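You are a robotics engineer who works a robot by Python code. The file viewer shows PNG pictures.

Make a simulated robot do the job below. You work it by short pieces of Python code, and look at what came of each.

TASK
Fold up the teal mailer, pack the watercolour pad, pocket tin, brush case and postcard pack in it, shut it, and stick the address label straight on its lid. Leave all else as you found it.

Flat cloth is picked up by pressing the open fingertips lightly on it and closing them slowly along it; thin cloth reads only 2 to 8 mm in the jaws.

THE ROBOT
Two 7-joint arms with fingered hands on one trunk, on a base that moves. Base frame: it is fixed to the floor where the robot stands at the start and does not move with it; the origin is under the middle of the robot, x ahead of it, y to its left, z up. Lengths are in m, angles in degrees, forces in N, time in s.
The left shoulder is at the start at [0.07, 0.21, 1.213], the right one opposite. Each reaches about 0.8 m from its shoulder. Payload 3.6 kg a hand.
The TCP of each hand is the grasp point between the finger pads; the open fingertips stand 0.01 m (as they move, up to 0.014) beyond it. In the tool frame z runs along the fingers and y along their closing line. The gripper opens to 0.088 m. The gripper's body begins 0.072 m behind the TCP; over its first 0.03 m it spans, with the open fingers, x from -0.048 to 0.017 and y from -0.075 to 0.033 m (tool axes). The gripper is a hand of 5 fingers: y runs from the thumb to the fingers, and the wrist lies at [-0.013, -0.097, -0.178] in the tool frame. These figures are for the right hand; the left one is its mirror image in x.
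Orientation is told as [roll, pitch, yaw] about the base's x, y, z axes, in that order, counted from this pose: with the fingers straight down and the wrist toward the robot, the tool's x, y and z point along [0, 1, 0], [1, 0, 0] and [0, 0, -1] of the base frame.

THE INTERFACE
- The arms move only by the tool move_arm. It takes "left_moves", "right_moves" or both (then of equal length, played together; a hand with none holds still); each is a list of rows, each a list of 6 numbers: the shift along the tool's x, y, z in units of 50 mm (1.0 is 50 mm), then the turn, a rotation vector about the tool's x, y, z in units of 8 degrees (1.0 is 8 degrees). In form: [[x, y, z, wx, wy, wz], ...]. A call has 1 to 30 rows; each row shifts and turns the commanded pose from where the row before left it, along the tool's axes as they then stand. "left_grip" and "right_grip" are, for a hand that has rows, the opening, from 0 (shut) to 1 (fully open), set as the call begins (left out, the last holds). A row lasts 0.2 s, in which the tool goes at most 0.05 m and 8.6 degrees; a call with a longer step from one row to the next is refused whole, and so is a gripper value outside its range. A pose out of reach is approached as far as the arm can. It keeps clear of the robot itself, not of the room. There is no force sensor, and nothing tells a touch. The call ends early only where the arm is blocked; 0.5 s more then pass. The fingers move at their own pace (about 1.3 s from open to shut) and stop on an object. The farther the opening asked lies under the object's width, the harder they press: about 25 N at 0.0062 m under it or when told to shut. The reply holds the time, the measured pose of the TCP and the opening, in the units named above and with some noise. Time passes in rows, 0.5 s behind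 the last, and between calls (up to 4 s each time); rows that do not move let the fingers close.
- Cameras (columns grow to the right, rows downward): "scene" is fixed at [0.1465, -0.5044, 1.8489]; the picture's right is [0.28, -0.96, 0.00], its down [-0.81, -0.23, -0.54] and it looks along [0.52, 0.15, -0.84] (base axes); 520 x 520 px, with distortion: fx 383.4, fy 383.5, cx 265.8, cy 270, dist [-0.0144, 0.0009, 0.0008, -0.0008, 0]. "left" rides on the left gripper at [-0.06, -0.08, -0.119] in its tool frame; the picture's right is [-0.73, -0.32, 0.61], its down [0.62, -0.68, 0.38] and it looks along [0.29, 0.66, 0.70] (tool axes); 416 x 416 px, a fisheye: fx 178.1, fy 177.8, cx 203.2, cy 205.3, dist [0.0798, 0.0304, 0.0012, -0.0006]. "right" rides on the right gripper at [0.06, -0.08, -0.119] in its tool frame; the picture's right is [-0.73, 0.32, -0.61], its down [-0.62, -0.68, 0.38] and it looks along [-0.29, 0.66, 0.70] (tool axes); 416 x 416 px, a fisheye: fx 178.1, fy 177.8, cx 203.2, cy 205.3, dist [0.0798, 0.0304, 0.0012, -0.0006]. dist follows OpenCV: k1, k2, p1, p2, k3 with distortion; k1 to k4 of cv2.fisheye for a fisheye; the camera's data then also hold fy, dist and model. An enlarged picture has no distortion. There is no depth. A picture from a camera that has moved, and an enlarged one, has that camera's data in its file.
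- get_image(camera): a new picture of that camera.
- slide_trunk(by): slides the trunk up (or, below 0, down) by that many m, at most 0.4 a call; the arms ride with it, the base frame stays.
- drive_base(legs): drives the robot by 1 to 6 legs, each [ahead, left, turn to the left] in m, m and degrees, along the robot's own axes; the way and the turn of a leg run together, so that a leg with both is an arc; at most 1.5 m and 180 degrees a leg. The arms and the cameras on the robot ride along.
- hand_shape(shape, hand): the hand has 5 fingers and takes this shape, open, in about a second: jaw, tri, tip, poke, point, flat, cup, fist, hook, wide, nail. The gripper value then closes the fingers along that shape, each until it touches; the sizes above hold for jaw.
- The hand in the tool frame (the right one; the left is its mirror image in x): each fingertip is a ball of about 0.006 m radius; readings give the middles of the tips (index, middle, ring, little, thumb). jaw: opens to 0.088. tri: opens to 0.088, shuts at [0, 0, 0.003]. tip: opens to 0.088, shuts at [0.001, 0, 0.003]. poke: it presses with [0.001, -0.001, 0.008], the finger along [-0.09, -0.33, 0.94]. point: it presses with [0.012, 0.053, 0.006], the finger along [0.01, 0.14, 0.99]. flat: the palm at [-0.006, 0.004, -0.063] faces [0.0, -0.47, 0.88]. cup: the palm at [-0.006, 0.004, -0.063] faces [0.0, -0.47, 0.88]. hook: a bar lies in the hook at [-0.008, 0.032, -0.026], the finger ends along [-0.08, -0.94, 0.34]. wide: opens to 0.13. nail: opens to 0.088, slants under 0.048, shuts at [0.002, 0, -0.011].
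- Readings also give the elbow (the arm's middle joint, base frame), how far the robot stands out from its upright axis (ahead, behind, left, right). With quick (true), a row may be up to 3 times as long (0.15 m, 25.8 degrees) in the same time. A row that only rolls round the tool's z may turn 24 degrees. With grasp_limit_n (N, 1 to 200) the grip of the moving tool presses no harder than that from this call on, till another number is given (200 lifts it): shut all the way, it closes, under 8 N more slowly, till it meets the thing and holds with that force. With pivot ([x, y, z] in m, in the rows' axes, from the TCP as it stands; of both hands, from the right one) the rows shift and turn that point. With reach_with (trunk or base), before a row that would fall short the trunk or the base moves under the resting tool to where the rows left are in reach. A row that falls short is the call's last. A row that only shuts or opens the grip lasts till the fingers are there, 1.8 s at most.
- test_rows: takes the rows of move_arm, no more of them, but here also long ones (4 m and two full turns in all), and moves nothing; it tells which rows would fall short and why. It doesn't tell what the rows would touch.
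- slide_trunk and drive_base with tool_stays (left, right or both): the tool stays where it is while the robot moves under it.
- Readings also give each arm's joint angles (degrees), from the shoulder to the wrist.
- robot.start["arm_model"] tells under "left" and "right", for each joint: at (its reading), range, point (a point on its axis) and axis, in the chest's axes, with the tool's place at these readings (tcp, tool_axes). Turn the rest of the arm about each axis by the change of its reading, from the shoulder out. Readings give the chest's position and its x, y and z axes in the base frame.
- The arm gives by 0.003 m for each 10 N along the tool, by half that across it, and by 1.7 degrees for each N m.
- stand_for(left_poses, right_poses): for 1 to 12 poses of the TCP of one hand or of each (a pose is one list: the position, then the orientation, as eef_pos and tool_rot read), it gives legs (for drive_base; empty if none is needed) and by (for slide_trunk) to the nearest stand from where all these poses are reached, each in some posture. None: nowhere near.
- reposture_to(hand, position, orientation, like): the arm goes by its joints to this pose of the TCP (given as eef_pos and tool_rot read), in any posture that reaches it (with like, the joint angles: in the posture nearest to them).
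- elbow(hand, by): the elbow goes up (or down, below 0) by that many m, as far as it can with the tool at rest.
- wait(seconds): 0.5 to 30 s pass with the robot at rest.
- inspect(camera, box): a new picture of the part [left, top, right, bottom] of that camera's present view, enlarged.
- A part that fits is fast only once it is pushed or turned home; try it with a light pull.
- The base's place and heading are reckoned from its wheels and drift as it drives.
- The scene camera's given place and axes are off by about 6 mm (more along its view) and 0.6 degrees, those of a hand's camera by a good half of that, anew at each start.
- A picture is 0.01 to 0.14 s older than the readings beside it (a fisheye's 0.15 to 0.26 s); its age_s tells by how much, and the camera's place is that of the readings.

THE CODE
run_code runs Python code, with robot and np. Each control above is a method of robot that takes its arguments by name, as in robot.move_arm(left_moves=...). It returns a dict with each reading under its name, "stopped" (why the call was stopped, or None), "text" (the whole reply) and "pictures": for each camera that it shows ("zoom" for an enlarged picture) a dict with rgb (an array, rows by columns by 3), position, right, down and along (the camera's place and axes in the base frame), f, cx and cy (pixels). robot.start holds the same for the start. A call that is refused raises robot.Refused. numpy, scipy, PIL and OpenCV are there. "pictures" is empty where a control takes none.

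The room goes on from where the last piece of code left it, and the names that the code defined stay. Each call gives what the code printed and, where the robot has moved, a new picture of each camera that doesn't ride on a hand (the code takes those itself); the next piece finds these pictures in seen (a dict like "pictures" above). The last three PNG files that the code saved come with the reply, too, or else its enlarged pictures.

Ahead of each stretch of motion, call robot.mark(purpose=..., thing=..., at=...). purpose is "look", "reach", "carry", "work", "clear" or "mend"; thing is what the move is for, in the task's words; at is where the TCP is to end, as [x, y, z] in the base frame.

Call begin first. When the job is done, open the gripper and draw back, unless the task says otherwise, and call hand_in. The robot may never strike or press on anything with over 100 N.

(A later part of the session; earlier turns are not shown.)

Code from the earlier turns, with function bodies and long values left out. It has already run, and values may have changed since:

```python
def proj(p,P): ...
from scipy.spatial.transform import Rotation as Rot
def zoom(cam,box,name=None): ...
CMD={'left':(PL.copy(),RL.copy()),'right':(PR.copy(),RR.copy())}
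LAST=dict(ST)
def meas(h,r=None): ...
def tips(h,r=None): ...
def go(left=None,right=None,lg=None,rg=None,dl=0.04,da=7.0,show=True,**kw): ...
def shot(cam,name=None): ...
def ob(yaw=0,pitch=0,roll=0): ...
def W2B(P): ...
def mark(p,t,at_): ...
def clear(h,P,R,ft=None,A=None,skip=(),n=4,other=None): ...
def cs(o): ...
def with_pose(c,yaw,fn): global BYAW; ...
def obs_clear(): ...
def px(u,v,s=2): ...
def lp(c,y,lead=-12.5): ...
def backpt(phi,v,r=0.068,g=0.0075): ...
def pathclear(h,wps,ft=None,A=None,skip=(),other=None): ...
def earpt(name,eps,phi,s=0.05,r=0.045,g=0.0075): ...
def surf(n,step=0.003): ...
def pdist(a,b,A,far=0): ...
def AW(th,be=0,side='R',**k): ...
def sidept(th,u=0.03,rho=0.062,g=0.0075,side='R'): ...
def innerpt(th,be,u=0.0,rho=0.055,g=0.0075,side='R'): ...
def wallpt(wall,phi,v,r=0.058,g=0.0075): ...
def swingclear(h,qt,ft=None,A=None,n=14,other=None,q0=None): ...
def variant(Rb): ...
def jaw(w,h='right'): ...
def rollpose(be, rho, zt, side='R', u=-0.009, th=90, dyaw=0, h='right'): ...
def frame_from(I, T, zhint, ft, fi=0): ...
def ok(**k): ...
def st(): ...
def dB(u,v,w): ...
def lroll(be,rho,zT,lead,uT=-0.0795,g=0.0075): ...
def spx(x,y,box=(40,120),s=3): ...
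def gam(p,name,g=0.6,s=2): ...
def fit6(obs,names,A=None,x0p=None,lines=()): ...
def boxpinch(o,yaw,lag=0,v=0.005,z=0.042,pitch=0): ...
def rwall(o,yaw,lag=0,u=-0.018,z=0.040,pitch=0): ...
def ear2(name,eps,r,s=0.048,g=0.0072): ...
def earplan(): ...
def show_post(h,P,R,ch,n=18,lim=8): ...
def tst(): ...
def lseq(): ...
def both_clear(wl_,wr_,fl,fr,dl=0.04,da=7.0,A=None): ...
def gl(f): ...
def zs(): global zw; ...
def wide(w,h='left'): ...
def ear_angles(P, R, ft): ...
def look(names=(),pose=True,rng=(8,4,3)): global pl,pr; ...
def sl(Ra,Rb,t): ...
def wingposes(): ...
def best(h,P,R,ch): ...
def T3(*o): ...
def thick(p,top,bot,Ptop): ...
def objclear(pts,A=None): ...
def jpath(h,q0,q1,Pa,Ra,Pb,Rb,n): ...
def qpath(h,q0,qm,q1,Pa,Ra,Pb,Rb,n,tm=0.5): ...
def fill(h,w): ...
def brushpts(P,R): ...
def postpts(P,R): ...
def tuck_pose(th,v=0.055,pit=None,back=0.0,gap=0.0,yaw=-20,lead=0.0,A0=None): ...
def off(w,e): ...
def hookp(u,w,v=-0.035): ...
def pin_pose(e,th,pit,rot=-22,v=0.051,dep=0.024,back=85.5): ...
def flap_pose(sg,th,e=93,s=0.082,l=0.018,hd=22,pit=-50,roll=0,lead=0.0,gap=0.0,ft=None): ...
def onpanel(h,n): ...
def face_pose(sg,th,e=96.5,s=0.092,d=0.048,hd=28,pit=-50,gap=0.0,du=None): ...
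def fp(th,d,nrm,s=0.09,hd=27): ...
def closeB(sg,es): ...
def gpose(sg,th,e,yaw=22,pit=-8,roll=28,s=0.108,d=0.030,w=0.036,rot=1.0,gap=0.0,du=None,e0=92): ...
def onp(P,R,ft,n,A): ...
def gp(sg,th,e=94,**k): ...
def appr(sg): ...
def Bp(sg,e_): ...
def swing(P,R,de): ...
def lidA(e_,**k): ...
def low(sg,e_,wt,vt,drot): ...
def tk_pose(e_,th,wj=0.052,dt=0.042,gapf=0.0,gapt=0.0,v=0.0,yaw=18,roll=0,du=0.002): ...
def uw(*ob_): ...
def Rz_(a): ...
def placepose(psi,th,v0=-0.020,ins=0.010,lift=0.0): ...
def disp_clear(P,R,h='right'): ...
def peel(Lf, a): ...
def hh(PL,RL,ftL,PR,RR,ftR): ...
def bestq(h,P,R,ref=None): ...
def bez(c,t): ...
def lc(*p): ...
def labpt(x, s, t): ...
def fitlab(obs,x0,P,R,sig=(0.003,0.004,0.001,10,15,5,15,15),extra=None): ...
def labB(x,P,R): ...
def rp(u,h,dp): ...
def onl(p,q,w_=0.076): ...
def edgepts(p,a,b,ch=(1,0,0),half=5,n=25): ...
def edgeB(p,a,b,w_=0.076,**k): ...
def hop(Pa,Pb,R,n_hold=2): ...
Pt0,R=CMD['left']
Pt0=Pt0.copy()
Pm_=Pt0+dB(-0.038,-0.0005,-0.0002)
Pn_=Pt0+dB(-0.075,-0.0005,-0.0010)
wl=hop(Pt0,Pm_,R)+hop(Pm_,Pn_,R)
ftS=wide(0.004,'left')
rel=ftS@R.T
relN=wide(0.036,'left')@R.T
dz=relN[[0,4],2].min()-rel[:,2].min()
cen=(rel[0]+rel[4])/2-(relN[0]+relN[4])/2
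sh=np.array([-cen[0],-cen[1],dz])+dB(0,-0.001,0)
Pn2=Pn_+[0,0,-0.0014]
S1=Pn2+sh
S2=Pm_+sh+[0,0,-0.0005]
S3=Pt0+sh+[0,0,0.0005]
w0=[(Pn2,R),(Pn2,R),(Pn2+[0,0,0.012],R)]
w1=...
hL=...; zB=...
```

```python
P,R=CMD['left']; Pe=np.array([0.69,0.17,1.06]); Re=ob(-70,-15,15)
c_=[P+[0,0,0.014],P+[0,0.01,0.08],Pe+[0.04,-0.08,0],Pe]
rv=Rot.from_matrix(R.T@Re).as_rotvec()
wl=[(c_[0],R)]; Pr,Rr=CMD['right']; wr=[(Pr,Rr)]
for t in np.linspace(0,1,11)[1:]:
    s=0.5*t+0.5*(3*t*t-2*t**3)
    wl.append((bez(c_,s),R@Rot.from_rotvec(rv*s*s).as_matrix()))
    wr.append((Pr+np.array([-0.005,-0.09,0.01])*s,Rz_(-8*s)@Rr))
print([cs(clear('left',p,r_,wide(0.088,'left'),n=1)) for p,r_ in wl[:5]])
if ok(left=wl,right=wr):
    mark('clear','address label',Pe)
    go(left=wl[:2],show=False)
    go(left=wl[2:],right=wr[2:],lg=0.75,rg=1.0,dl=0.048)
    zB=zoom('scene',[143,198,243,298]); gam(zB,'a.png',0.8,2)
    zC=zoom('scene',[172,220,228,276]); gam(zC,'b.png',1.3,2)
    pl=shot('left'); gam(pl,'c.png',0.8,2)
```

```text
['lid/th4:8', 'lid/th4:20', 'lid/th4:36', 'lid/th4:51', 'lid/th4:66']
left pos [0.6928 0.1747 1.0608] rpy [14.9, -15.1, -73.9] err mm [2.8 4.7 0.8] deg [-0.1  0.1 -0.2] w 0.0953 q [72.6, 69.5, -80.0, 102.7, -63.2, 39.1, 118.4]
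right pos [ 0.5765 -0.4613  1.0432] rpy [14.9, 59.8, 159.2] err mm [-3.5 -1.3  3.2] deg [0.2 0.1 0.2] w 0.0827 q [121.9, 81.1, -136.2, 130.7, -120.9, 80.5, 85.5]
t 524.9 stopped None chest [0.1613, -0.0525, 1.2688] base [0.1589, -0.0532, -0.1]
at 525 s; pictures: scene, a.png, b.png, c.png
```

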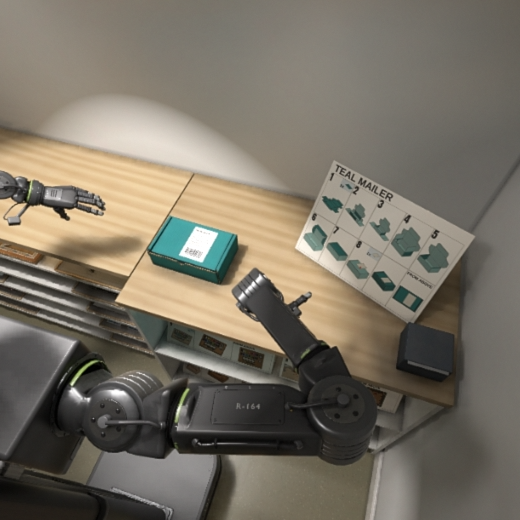

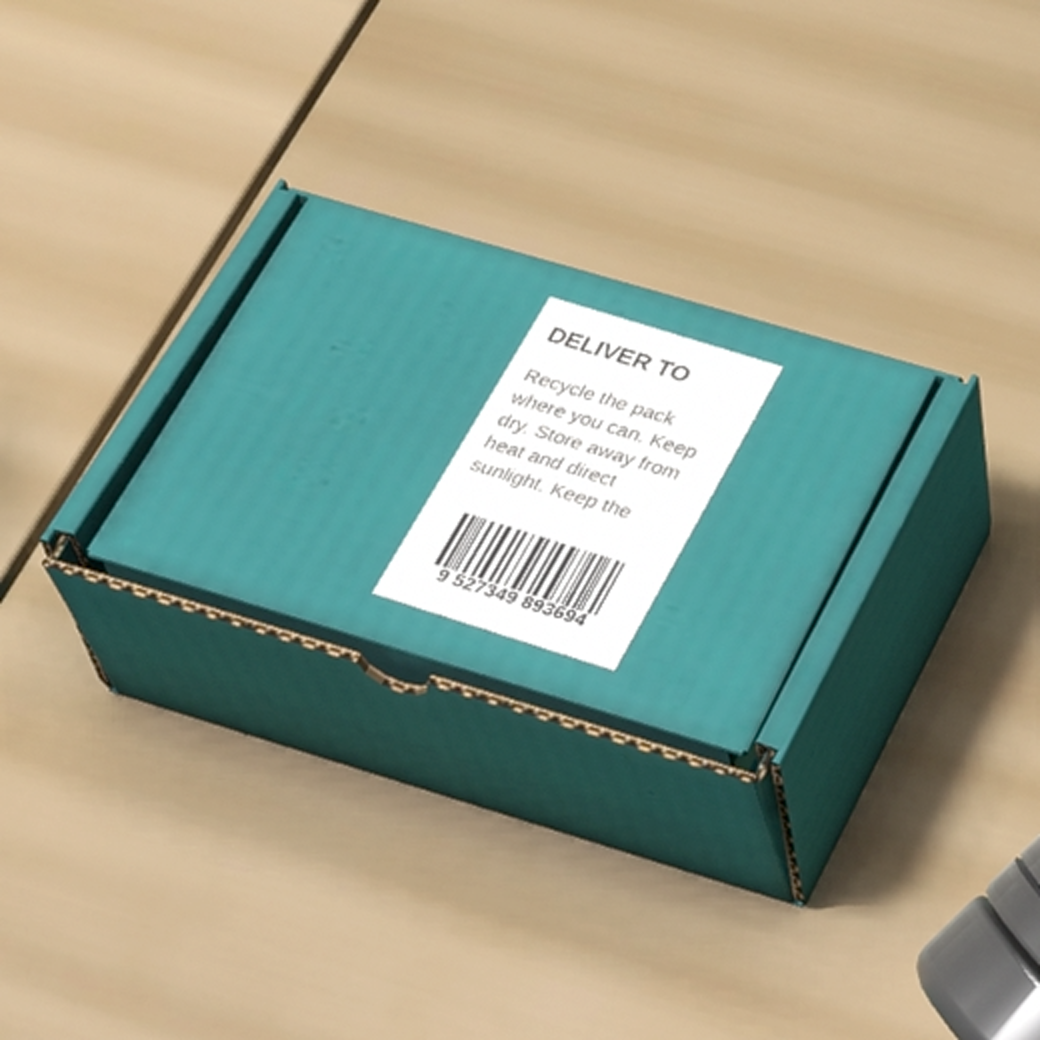

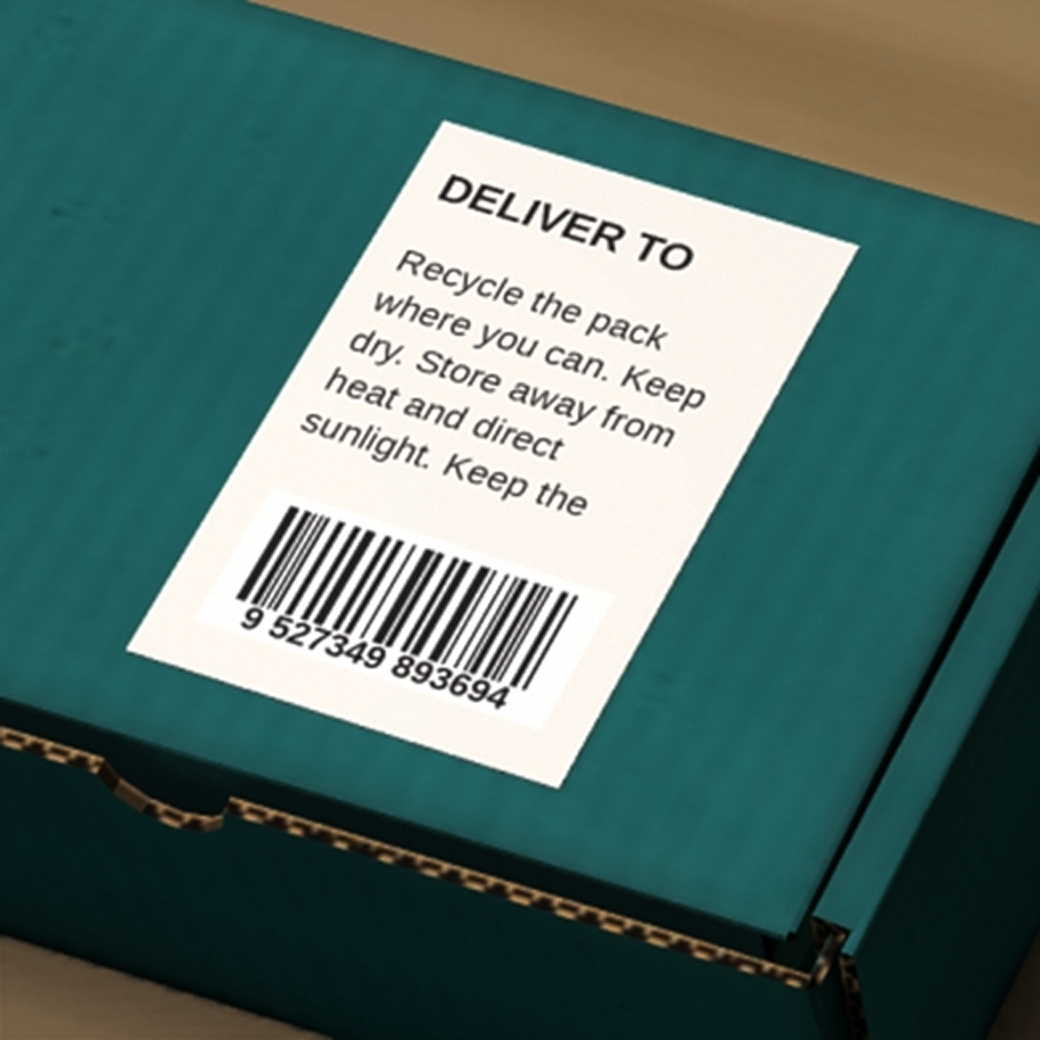

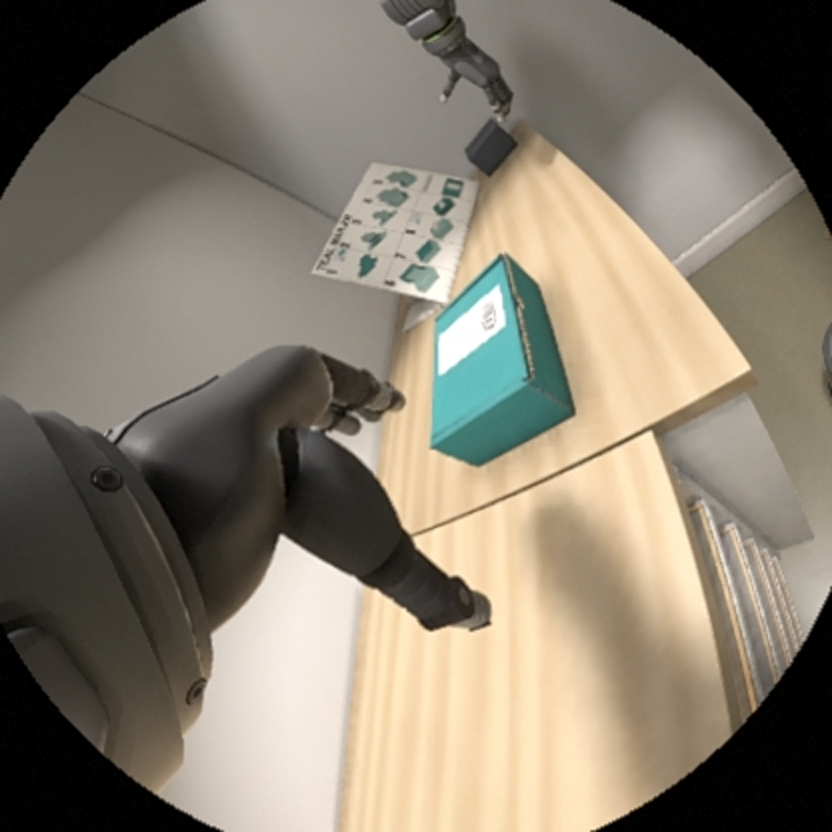

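```python
zB=zoom('scene',[143,198,243,298])
for n,a,b,w_,k in (('near',(385,597),(604,667),0.0745,{}),('far',(558,299),(774,363),0.0765,{}),('right',(620,660),(778,375),0.0755,{}),('left',(378,585),(543,306),0.0755,{}),('lid front',(120,564),(720,745),0.073,dict(ch=(0,1,0),half=3)),('hinge',(330,202),(925,368),0.076,{})):
    print(n,edgeB(zB,a,b,w_,**k))
zl=zoom('left',[195,115,315,245]); gam(zl,'a.png',0.9,2)
ps=shot('scene'); gam(ps,'b.png',0.8,2)
p0=robot.start['pictures']['scene']; gam(p0,'c.png',0.8,2)
```

```text
near (array([-59.2, -22.3]), np.float64(-0.42), np.float64(0.07), np.float64(68.5))
far (array([ 55.5, -22.8]), np.float64(-0.41), np.float64(0.06), np.float64(70.3))
right (array([ -3. , -59.7]), np.float64(0.35), np.float64(0.05), np.float64(108.7))
left (array([-4. , 16.4]), np.float64(0.51), np.float64(0.04), np.float64(108.7))
lid front (array([-72.7,  -5.7]), np.float64(0.58), np.float64(0.08), np.float64(186.1))
hinge (array([68.9, -2.6]), np.float64(0.56), np.float64(0.05), np.float64(194.5))
at 525 s; pictures: a.png, b.png, c.png
```

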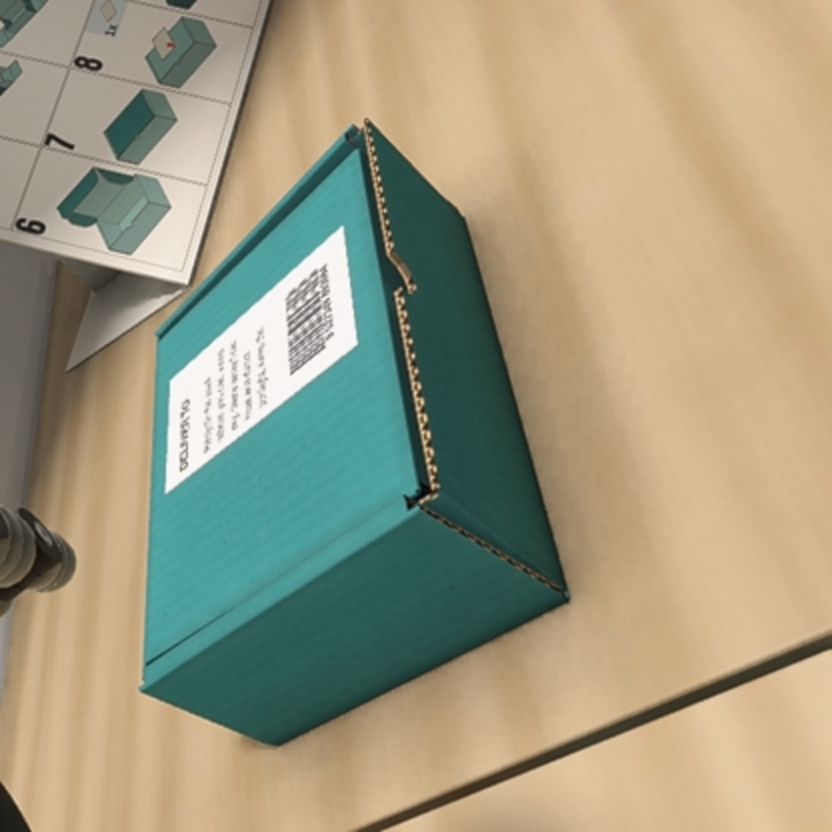

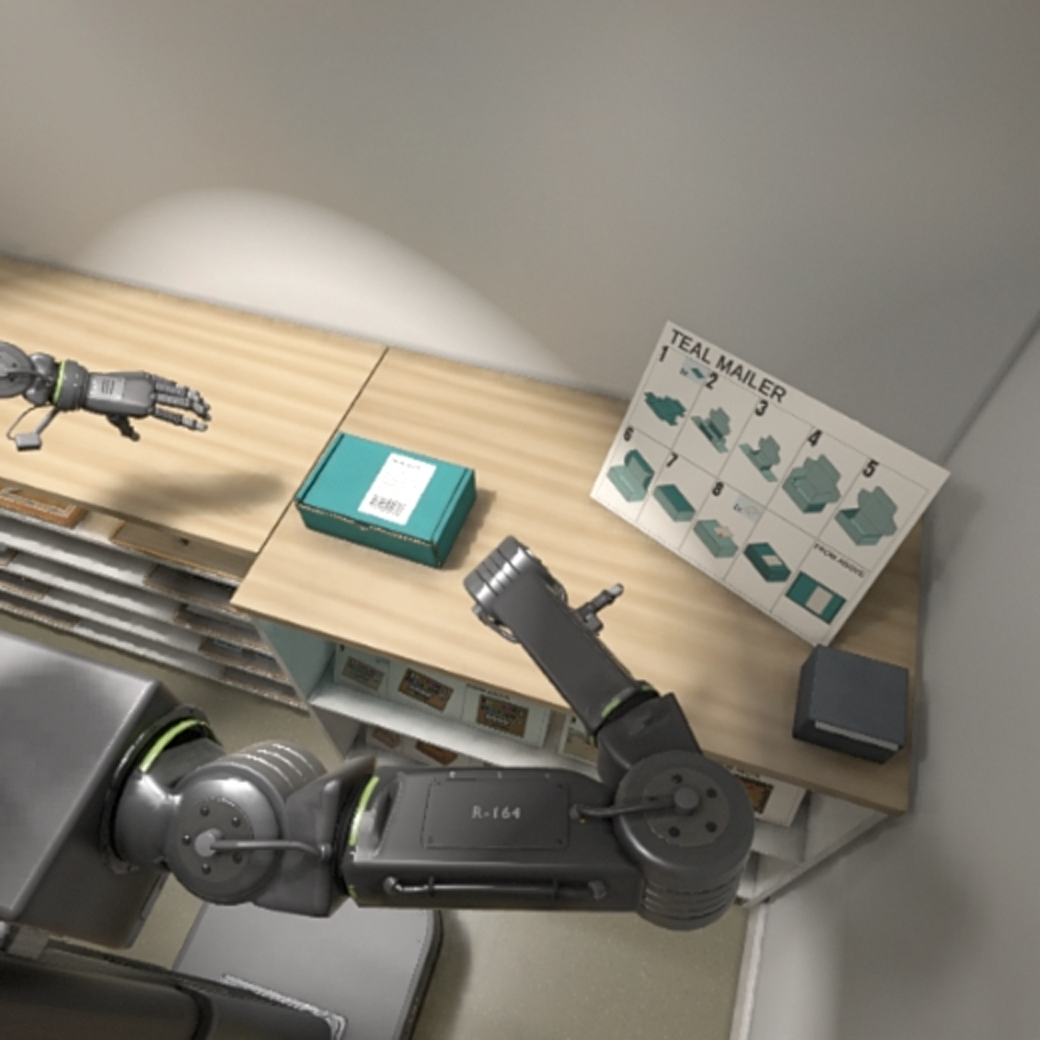

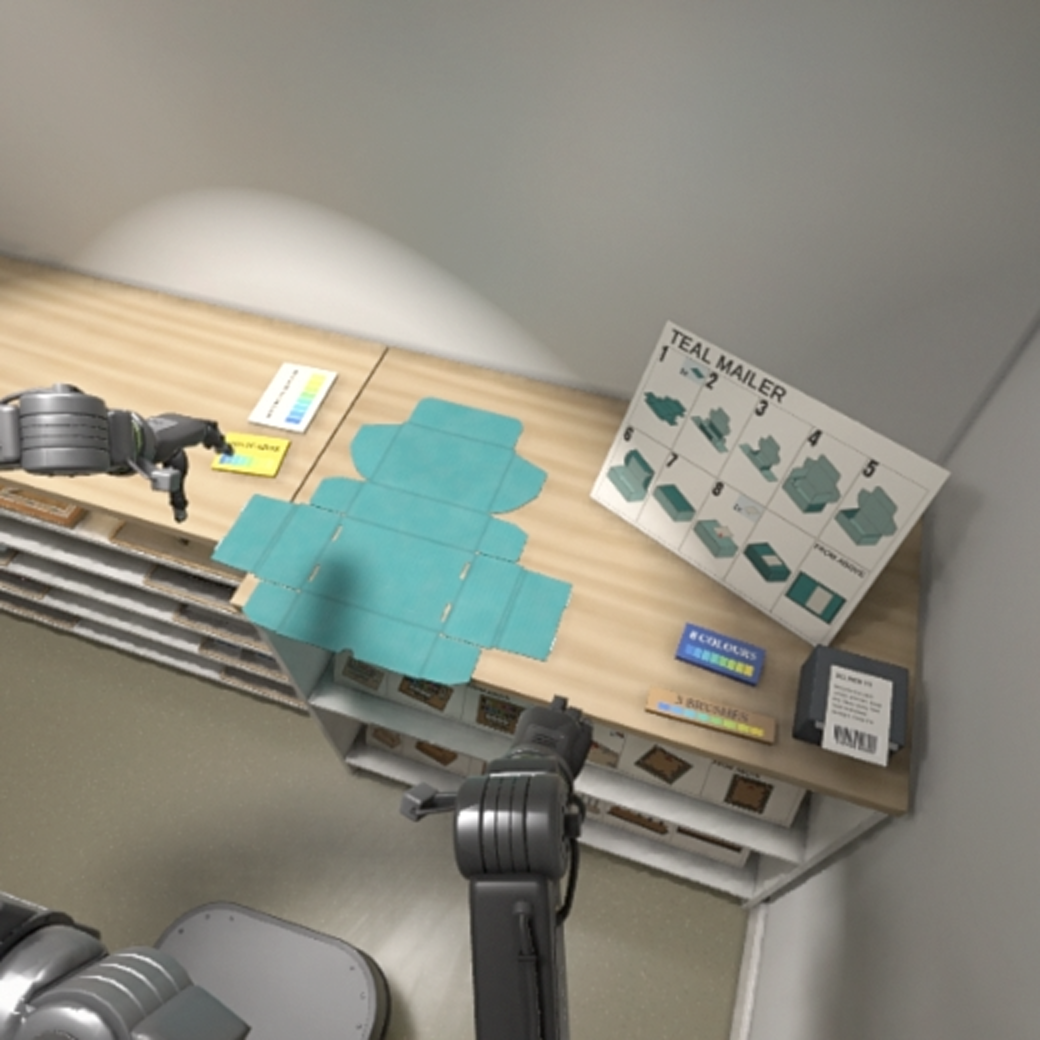

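Request:
hand_in()

```text
Handed in.
```

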